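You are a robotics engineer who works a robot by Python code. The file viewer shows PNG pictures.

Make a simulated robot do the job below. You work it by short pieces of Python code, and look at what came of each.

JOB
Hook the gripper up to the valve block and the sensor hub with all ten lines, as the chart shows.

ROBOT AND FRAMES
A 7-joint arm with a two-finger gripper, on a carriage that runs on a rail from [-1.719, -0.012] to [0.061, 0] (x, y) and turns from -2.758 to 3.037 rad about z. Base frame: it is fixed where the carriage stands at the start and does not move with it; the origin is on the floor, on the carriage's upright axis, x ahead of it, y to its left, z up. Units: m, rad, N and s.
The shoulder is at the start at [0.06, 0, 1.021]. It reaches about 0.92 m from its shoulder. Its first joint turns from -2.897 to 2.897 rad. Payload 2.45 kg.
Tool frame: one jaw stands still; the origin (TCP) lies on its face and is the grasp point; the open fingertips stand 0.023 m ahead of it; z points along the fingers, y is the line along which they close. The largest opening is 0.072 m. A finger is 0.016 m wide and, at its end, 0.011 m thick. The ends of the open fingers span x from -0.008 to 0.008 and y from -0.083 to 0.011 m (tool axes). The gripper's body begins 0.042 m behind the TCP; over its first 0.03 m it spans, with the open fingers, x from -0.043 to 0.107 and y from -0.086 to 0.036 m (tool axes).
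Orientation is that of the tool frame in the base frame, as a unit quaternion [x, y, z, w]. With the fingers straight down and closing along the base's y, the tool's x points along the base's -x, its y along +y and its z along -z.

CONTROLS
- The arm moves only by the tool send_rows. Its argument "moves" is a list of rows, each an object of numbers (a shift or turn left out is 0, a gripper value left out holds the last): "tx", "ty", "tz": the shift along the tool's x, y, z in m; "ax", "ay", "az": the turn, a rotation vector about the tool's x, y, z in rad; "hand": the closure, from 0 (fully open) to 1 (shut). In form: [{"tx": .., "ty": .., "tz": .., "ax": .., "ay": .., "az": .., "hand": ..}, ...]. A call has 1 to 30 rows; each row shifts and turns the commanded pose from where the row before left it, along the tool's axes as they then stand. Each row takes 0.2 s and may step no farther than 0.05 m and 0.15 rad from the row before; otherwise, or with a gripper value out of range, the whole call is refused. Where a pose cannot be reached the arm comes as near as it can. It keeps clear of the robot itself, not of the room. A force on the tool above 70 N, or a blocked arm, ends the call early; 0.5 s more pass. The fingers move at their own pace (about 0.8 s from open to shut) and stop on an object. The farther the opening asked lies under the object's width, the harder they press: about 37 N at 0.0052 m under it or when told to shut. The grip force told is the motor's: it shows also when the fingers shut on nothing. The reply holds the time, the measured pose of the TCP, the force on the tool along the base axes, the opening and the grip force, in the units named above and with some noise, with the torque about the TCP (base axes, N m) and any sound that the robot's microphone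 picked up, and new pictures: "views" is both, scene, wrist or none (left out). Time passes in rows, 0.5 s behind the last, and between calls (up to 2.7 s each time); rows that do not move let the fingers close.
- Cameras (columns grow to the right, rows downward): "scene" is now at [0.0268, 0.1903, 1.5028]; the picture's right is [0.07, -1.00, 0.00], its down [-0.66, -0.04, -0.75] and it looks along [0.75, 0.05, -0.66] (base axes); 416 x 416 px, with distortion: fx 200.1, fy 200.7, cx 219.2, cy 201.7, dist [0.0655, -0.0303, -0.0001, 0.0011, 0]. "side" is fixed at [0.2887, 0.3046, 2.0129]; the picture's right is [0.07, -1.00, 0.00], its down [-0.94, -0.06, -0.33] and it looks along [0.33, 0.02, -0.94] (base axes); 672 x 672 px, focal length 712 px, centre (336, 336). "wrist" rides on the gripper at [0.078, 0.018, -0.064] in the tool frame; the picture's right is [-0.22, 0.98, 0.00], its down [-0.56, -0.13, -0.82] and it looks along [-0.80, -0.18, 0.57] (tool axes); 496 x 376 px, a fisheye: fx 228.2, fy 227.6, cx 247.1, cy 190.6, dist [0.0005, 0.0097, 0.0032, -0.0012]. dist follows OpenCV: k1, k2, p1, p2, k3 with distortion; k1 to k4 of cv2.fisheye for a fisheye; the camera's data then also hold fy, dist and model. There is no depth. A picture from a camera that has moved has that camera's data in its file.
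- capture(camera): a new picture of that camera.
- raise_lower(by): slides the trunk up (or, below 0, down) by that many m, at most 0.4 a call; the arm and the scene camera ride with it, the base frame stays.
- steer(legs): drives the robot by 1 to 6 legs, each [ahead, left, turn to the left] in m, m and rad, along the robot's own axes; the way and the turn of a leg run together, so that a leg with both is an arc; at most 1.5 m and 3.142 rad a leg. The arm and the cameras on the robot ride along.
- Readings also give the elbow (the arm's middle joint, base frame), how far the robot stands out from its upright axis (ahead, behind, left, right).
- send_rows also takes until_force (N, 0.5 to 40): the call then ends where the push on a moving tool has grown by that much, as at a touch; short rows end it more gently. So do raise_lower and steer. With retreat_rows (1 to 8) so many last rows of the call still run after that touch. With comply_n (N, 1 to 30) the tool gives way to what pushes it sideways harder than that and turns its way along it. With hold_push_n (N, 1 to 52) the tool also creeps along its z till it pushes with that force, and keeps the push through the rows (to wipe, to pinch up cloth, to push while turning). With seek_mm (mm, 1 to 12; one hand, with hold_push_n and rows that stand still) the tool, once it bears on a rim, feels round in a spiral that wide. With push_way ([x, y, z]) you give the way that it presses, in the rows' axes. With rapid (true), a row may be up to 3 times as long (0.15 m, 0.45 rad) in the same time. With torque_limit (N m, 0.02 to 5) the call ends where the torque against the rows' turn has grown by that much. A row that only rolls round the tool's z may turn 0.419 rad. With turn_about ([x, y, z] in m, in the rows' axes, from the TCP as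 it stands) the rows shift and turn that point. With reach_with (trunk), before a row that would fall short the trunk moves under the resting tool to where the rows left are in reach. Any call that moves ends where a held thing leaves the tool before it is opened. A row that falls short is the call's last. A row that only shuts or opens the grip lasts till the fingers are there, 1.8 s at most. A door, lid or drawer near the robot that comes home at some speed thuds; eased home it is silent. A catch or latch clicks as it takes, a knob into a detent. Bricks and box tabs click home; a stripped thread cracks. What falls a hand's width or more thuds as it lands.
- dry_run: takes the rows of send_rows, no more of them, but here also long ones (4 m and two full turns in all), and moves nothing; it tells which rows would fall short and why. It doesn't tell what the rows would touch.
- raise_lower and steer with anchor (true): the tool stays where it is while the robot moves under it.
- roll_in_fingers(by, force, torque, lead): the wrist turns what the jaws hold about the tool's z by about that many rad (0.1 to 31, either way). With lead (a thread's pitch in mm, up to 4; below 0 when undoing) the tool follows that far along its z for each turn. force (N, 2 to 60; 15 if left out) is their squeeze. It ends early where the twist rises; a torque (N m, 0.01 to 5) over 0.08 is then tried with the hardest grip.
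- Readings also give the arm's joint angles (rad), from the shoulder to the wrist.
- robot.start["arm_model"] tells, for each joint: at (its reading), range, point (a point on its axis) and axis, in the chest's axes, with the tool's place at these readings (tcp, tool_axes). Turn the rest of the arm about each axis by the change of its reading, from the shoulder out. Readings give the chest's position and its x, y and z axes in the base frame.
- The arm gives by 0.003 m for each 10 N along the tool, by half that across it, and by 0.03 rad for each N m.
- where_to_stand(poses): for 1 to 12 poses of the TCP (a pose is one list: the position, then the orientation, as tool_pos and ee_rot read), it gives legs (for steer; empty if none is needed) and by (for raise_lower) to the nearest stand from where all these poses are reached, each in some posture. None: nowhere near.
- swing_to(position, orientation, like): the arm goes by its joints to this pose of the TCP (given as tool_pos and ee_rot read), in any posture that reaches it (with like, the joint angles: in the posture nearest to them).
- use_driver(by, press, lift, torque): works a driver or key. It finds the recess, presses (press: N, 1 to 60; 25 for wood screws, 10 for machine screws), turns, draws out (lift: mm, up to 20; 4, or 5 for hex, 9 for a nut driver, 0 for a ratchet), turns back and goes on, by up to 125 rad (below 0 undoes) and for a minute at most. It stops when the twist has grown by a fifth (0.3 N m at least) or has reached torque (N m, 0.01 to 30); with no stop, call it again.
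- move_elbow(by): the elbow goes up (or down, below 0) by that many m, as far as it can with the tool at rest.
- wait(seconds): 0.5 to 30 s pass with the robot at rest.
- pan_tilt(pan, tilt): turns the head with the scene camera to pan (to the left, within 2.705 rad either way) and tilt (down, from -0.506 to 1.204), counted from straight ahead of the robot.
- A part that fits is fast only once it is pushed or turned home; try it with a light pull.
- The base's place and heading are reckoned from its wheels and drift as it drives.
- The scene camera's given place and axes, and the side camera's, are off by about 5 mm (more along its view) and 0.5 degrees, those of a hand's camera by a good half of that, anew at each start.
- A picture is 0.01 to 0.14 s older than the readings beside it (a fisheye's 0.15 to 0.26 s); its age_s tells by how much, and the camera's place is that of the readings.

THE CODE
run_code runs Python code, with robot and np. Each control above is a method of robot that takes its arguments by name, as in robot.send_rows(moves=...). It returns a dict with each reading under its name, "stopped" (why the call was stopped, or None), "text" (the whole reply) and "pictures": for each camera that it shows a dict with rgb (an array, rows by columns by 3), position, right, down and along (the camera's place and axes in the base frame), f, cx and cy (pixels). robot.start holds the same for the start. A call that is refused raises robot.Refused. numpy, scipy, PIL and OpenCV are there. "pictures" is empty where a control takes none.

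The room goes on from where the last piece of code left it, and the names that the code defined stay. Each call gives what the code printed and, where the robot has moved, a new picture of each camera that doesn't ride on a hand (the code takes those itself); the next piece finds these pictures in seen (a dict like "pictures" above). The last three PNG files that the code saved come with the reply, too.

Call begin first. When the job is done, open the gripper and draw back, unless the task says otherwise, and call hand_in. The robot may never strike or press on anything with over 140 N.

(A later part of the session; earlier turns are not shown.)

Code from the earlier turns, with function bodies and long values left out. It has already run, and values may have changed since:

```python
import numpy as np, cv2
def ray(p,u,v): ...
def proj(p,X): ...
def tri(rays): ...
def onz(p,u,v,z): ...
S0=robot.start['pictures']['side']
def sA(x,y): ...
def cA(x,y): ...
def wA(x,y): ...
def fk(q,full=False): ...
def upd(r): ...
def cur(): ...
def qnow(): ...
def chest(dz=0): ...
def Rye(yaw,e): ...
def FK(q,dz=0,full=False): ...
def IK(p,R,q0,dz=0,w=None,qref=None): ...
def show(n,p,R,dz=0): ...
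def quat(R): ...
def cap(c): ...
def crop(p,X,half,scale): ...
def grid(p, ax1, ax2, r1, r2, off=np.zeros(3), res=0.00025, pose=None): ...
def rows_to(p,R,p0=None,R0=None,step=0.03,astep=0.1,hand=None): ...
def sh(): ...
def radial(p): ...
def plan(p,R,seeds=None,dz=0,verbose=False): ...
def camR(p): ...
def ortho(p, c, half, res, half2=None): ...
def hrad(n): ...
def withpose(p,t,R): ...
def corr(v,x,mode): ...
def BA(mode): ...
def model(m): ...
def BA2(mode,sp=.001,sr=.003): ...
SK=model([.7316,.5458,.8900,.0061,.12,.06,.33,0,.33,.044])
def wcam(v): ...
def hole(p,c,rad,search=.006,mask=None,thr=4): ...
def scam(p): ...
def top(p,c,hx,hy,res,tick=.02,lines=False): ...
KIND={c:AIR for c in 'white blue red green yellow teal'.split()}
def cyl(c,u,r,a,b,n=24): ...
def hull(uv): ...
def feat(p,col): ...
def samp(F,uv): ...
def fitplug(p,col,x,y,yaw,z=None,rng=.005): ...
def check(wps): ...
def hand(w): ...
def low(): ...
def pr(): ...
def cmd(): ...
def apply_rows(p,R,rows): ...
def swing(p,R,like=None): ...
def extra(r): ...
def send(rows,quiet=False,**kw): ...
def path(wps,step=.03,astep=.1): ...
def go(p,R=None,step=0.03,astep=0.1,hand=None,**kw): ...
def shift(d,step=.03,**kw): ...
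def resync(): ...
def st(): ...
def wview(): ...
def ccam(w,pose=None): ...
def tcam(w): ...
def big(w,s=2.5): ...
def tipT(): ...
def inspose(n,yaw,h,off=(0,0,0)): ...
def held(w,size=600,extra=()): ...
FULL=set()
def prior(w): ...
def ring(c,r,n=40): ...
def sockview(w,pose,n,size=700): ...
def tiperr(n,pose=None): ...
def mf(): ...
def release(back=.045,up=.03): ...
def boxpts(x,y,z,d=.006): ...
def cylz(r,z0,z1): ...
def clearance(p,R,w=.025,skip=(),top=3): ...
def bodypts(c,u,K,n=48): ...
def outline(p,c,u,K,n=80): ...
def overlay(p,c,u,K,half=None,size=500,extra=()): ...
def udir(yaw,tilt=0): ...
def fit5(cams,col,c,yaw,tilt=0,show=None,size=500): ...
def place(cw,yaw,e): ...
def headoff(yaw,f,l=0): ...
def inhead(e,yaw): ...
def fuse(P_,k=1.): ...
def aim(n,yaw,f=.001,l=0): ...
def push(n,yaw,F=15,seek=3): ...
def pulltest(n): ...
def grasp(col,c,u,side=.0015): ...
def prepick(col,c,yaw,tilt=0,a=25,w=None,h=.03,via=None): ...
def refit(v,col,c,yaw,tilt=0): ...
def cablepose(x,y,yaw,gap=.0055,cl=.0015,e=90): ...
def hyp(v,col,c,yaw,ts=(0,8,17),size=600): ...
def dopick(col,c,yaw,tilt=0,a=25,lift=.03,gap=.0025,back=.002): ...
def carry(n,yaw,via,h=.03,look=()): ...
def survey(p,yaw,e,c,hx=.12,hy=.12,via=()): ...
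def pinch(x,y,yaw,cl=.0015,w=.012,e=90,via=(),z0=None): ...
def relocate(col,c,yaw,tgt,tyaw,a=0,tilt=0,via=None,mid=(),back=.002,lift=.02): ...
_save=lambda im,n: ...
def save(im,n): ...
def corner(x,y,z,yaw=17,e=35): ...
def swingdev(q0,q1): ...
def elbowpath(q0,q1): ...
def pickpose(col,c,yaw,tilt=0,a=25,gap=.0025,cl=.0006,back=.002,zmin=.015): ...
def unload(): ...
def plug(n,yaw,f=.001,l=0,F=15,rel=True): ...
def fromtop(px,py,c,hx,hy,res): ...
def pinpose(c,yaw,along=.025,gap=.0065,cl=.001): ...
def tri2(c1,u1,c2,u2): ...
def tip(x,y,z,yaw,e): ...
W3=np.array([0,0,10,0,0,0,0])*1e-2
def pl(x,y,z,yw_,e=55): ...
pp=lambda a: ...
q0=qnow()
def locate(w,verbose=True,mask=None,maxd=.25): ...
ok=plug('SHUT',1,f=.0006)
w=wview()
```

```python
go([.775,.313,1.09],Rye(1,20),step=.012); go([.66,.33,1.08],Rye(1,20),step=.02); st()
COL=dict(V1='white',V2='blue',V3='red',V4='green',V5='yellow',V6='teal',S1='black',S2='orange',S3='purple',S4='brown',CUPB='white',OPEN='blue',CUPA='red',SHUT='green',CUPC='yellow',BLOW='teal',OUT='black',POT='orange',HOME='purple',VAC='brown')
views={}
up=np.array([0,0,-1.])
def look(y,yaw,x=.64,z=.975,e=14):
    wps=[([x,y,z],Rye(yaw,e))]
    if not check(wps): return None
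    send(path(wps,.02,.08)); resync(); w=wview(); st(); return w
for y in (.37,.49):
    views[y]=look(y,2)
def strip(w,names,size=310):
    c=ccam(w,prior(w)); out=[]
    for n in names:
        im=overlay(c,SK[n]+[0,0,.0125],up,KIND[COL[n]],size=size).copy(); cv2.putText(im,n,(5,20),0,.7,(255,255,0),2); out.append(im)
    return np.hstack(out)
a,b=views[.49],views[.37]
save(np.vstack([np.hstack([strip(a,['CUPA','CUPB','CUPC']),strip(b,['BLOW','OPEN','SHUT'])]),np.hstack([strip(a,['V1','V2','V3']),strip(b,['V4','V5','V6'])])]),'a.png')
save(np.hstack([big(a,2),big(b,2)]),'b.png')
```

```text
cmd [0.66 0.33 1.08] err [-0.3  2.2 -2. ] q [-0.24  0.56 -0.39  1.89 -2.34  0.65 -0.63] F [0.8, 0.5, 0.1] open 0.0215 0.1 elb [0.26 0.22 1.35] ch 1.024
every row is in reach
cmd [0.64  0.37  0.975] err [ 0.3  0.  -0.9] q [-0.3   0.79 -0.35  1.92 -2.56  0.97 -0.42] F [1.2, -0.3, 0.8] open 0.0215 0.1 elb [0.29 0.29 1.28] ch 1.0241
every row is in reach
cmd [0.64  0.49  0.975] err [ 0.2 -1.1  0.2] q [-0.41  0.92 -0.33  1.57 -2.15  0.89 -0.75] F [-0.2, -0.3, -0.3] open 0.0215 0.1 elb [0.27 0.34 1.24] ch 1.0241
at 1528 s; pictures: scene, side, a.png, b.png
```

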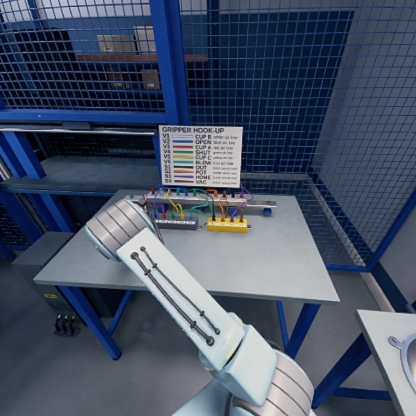

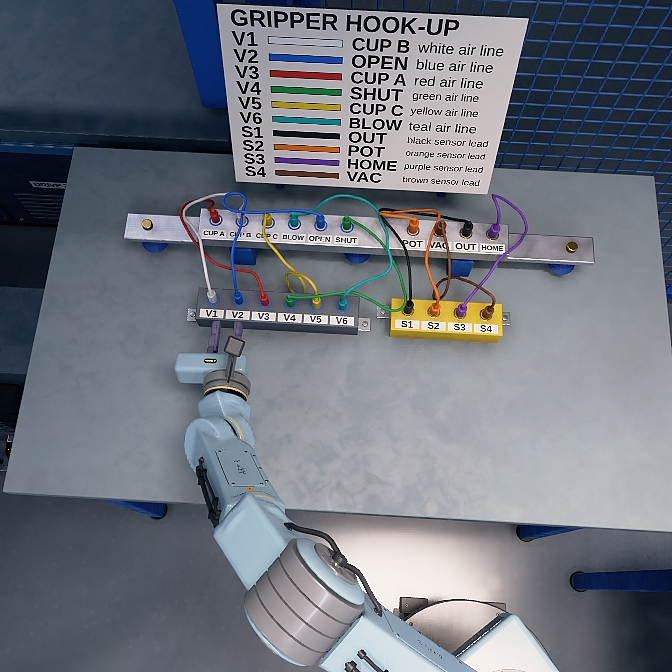

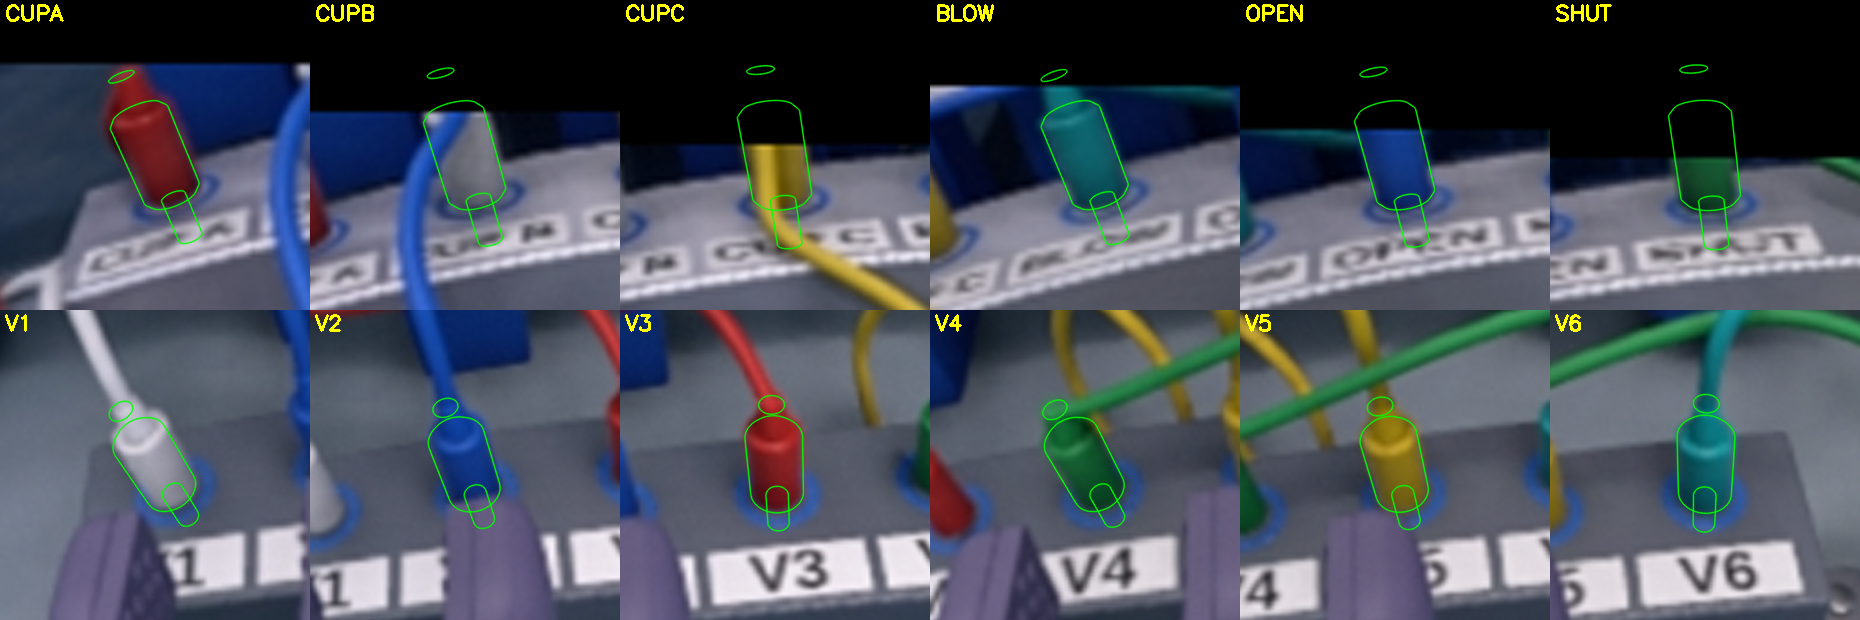

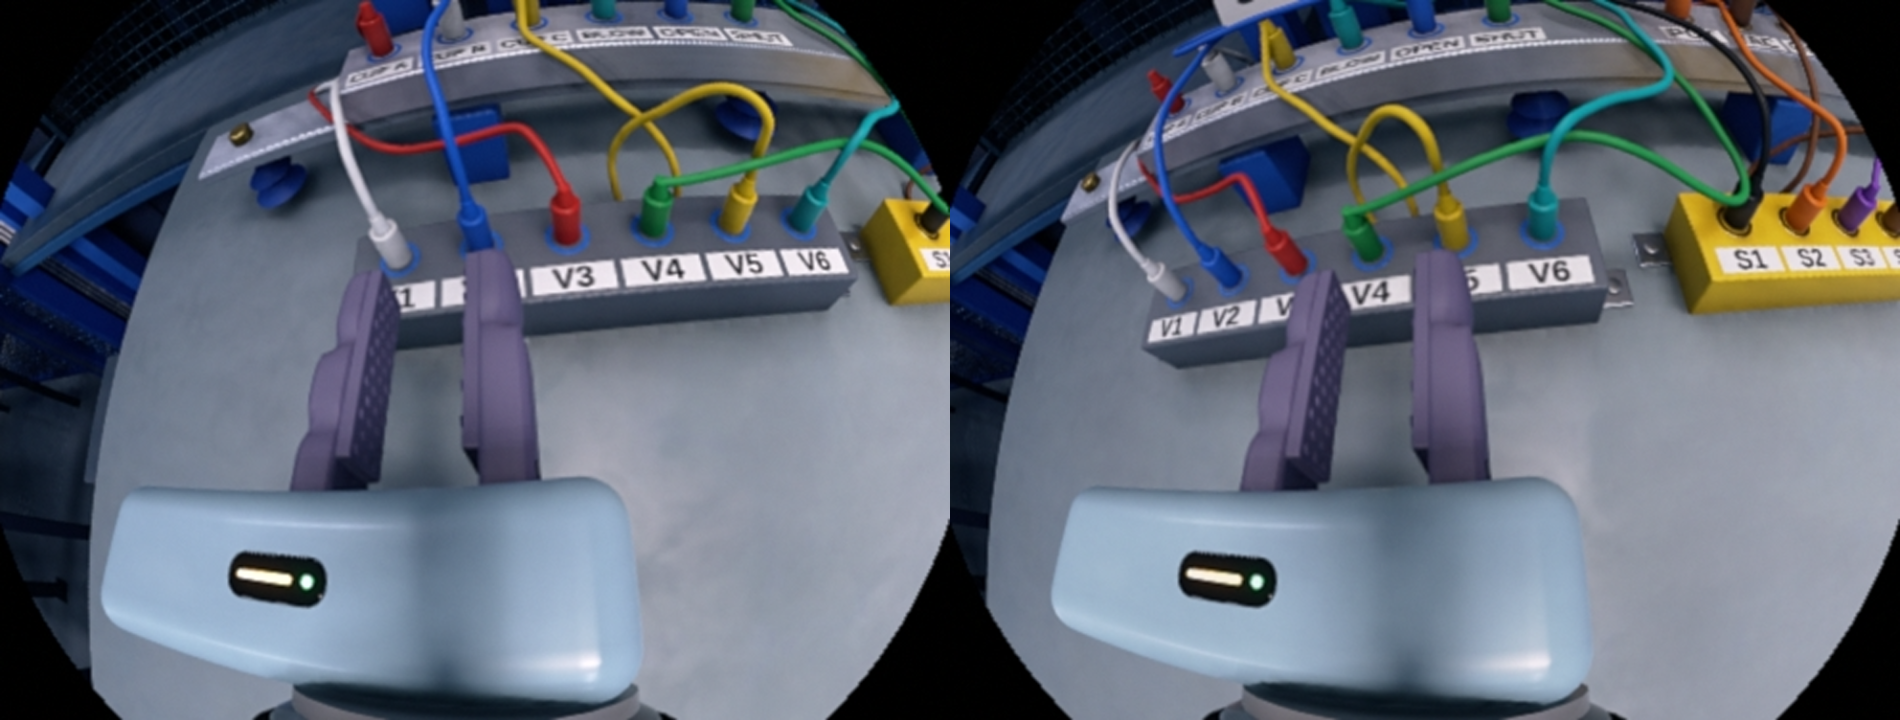

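```python
a=look(.44,0,x=.68,z=1.02,e=2)
b=look(.25,-25,x=.66,z=1.02,e=4)
if a is not None and b is not None:
    save(np.vstack([strip(a,['CUPA','CUPB','CUPC','BLOW','OPEN','SHUT']),np.hstack([strip(b,['POT','VAC','OUT','HOME']),np.zeros((310,620,3),np.uint8)]),np.hstack([strip(b,['S1','S2','S3','S4']),np.zeros((310,620,3),np.uint8)])]),'a.png')
    save(np.hstack([big(a,2),big(b,2)]),'b.png')
```

```text
every row is in reach
cmd [0.68 0.44 1.02] err [ 1.3 -0.5  1. ] q [-0.39  0.92 -0.45  1.62 -2.37  1.01 -0.6 ] F [-0.2, 0.7, 0.3] open 0.0215 0.2 elb [0.28 0.33 1.25] ch 1.0241
every row is in reach
cmd [0.66 0.25 1.02] err [ 0.1  0.3 -0.9] q [-0.34  0.81 -0.55  1.92 -2.18  1.12 -0.61] F [-1.0, 0.4, 0.4] open 0.0215 0.1 elb [0.28 0.3  1.28] ch 1.0241
at 1534 s; pictures: scene, side, a.png, b.png
```

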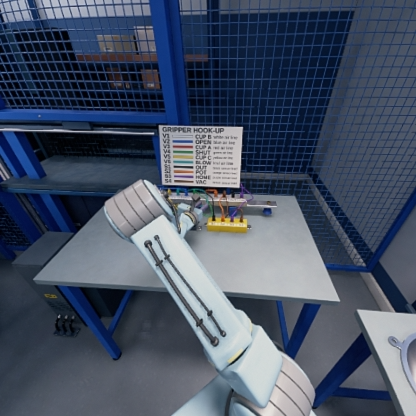

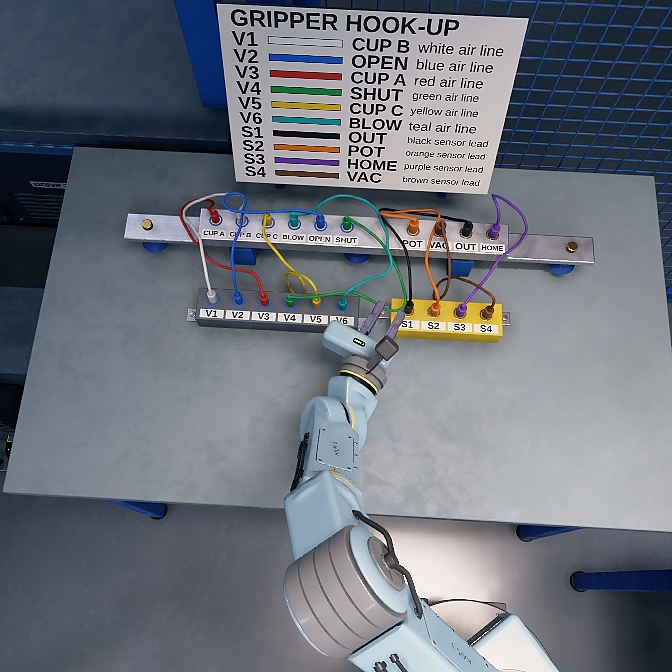

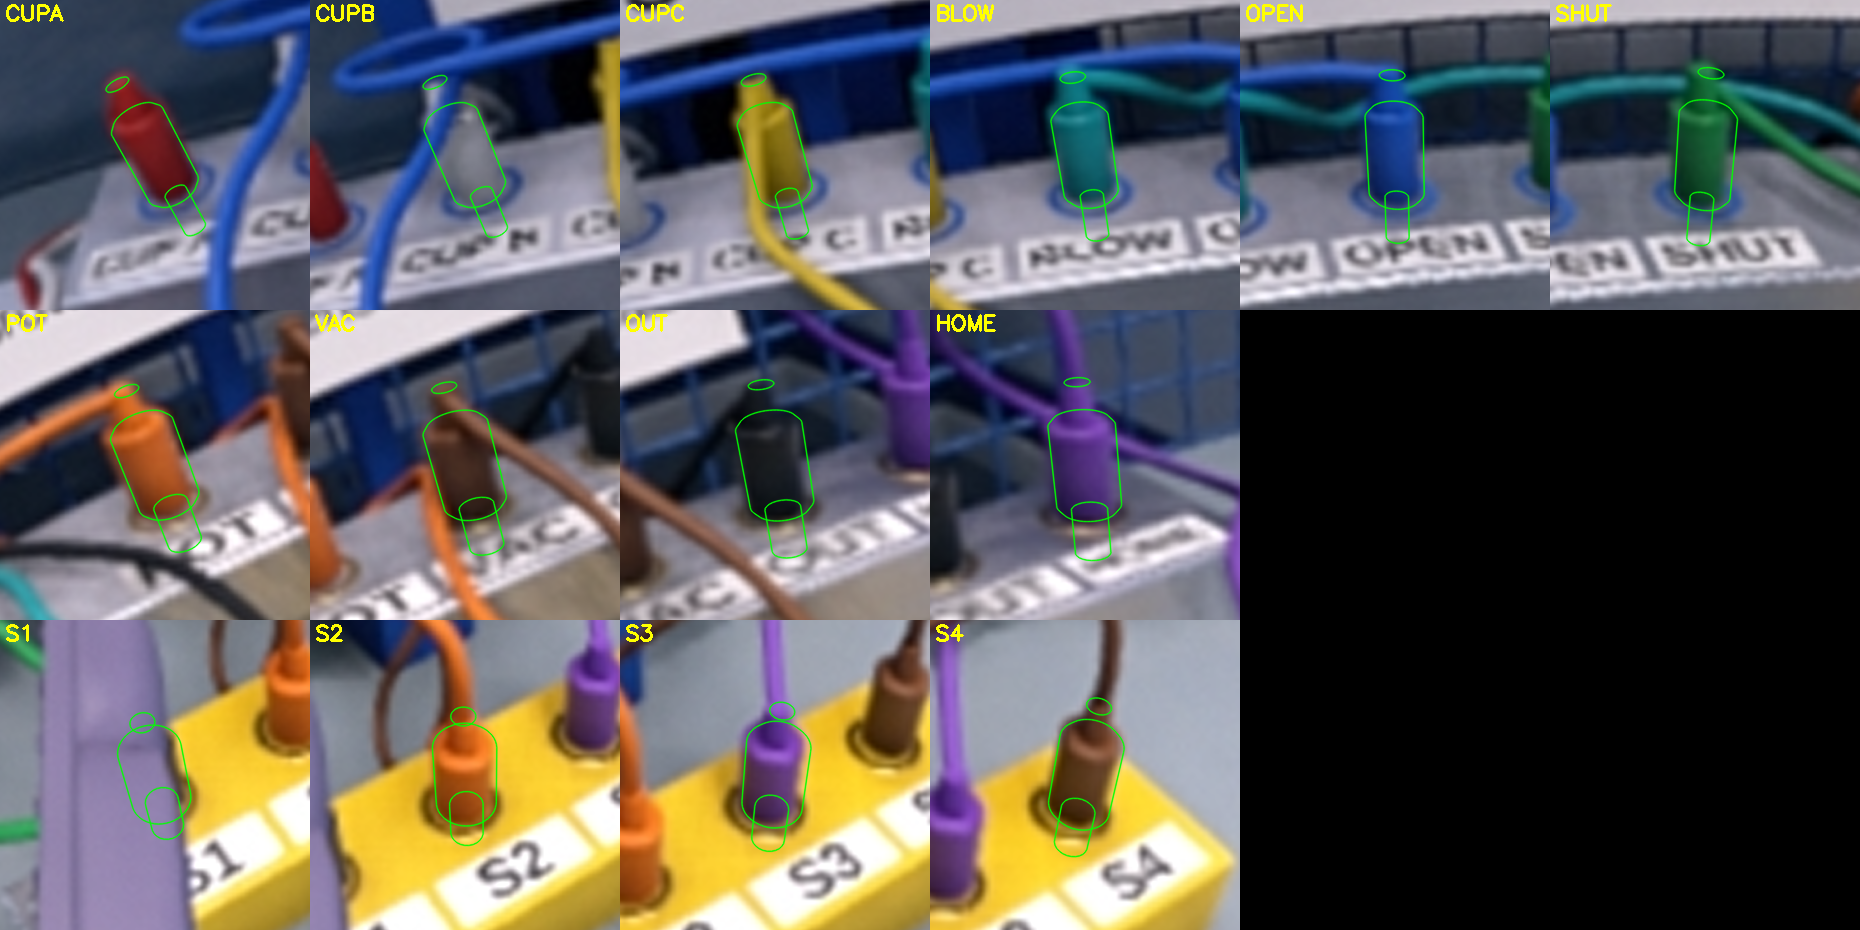

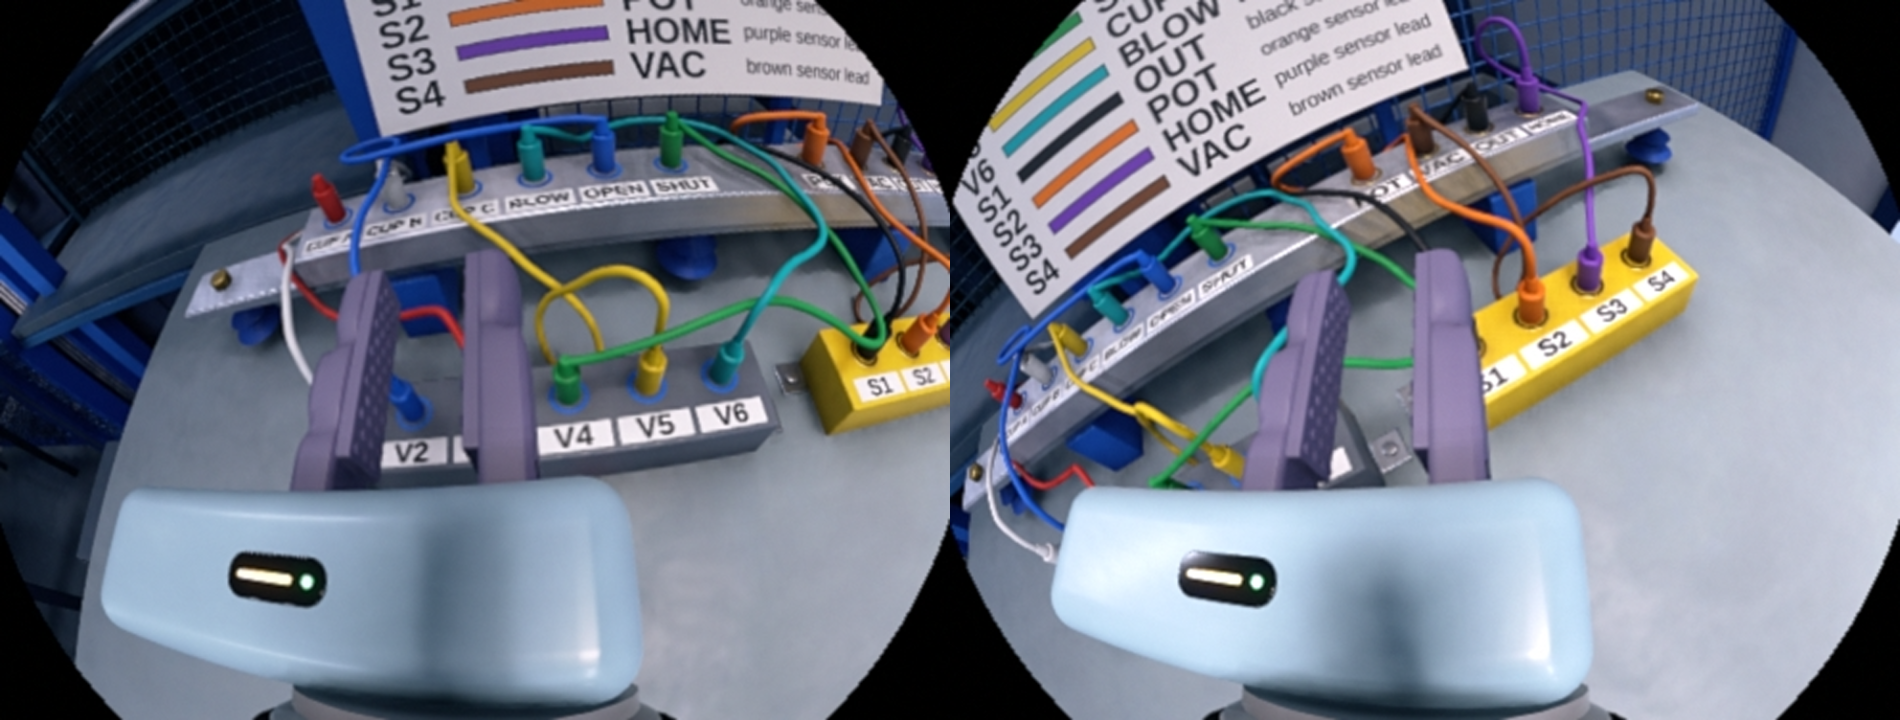

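```python
b2=look(.27,-25,x=.61,z=1.0,e=10)
wps=[([.54,.30,1.08],Rye(-10,35)),([.46,.30,1.10],Rye(0,65))]
if check(wps):
    rows=path(wps,.02,.08)
    for k in rows: k['hand']=0.
    send(rows); upd(robot.wait(seconds=3)); st()
s1=cap('side')['rgb']; s0=S0['rgb']
cr=lambda im: cv2.resize(im[0:360,110:610],(1000,720),interpolation=cv2.INTER_CUBIC)
save(np.hstack([cr(s0),cr(s1)]),'b.png')
save(strip(b2,['S1','S2','S3','S4'],400),'a.png')
```

```text
every row is in reach
cmd [0.61 0.27 1.  ] err [ 0.5 -0.1  0.9] q [-0.4   0.76 -0.48  2.01 -2.08  1.12 -0.64] F [0.8, 0.2, -0.2] open 0.0215 0.0 elb [0.26 0.3  1.3 ] ch 1.0241
every row is in reach
cmd [0.46 0.3  1.1 ] err [-0.4  0.6 -0.1] q [-0.14  0.14 -0.08  2.04 -0.66  0.78 -2.28] F [0.1, 0.6, -0.1] open 0.072 0.1 elb [0.17 0.11 1.42] ch 1.0241
at 1542 s; pictures: scene, side, b.png, a.png
```

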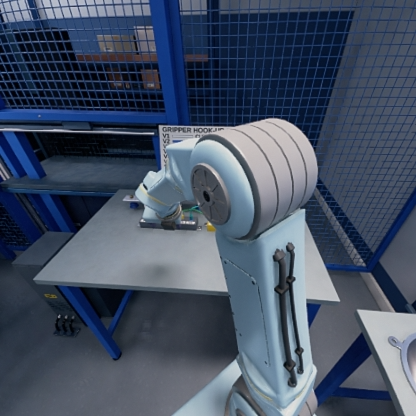

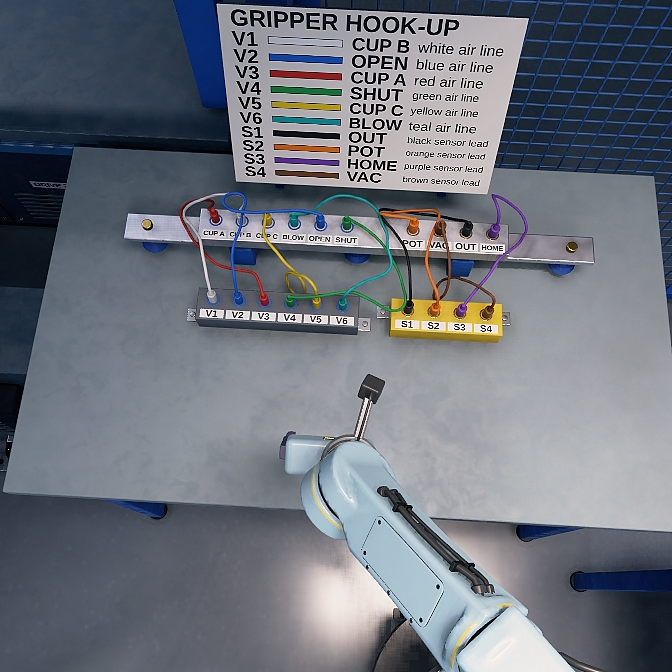

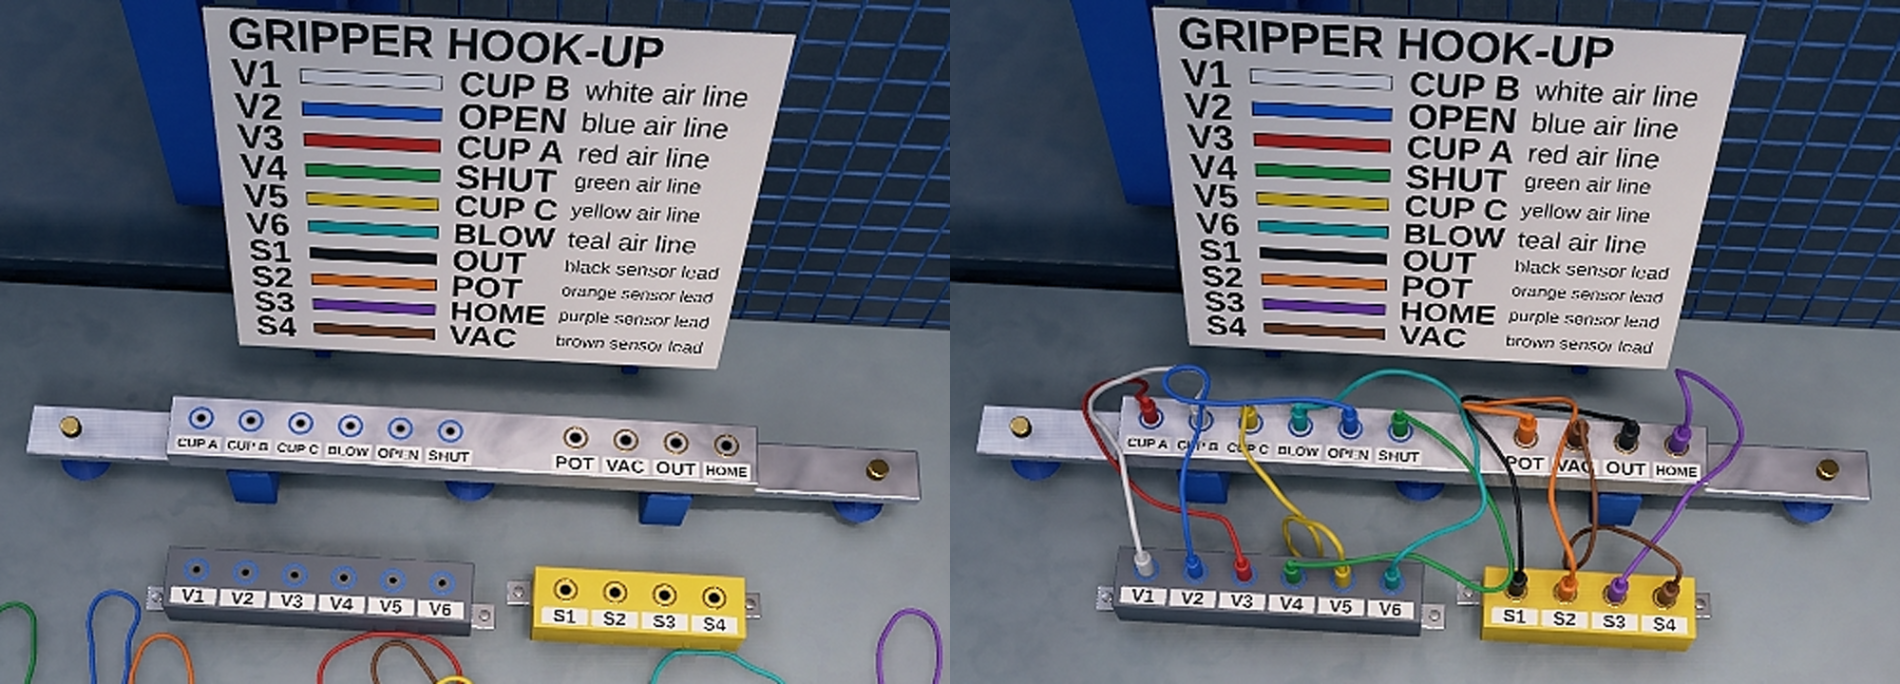

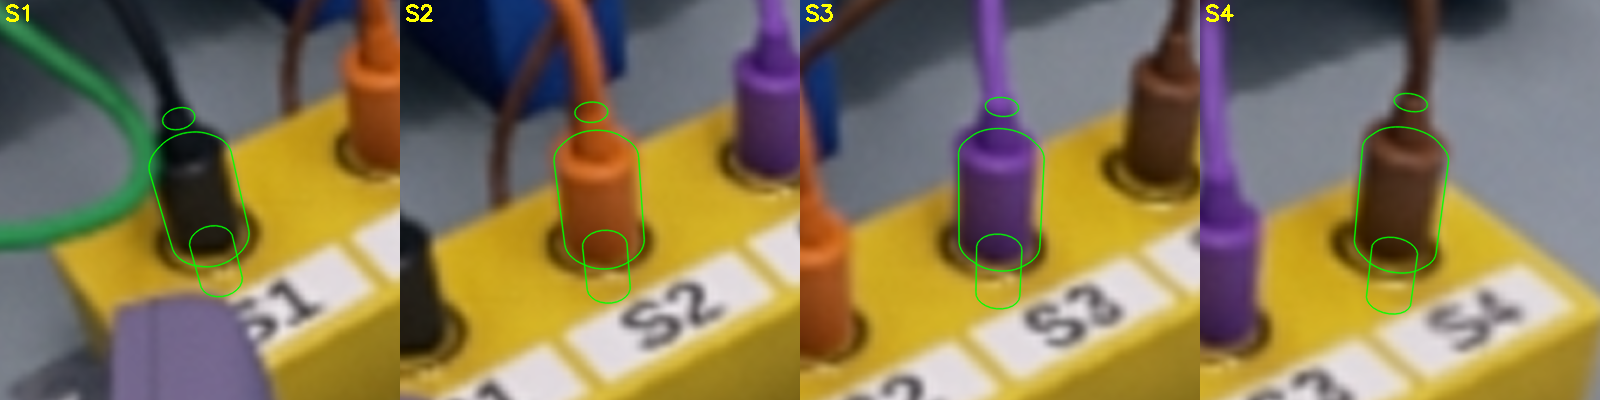

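Request:
hand_in()

```text
Handed in.
```

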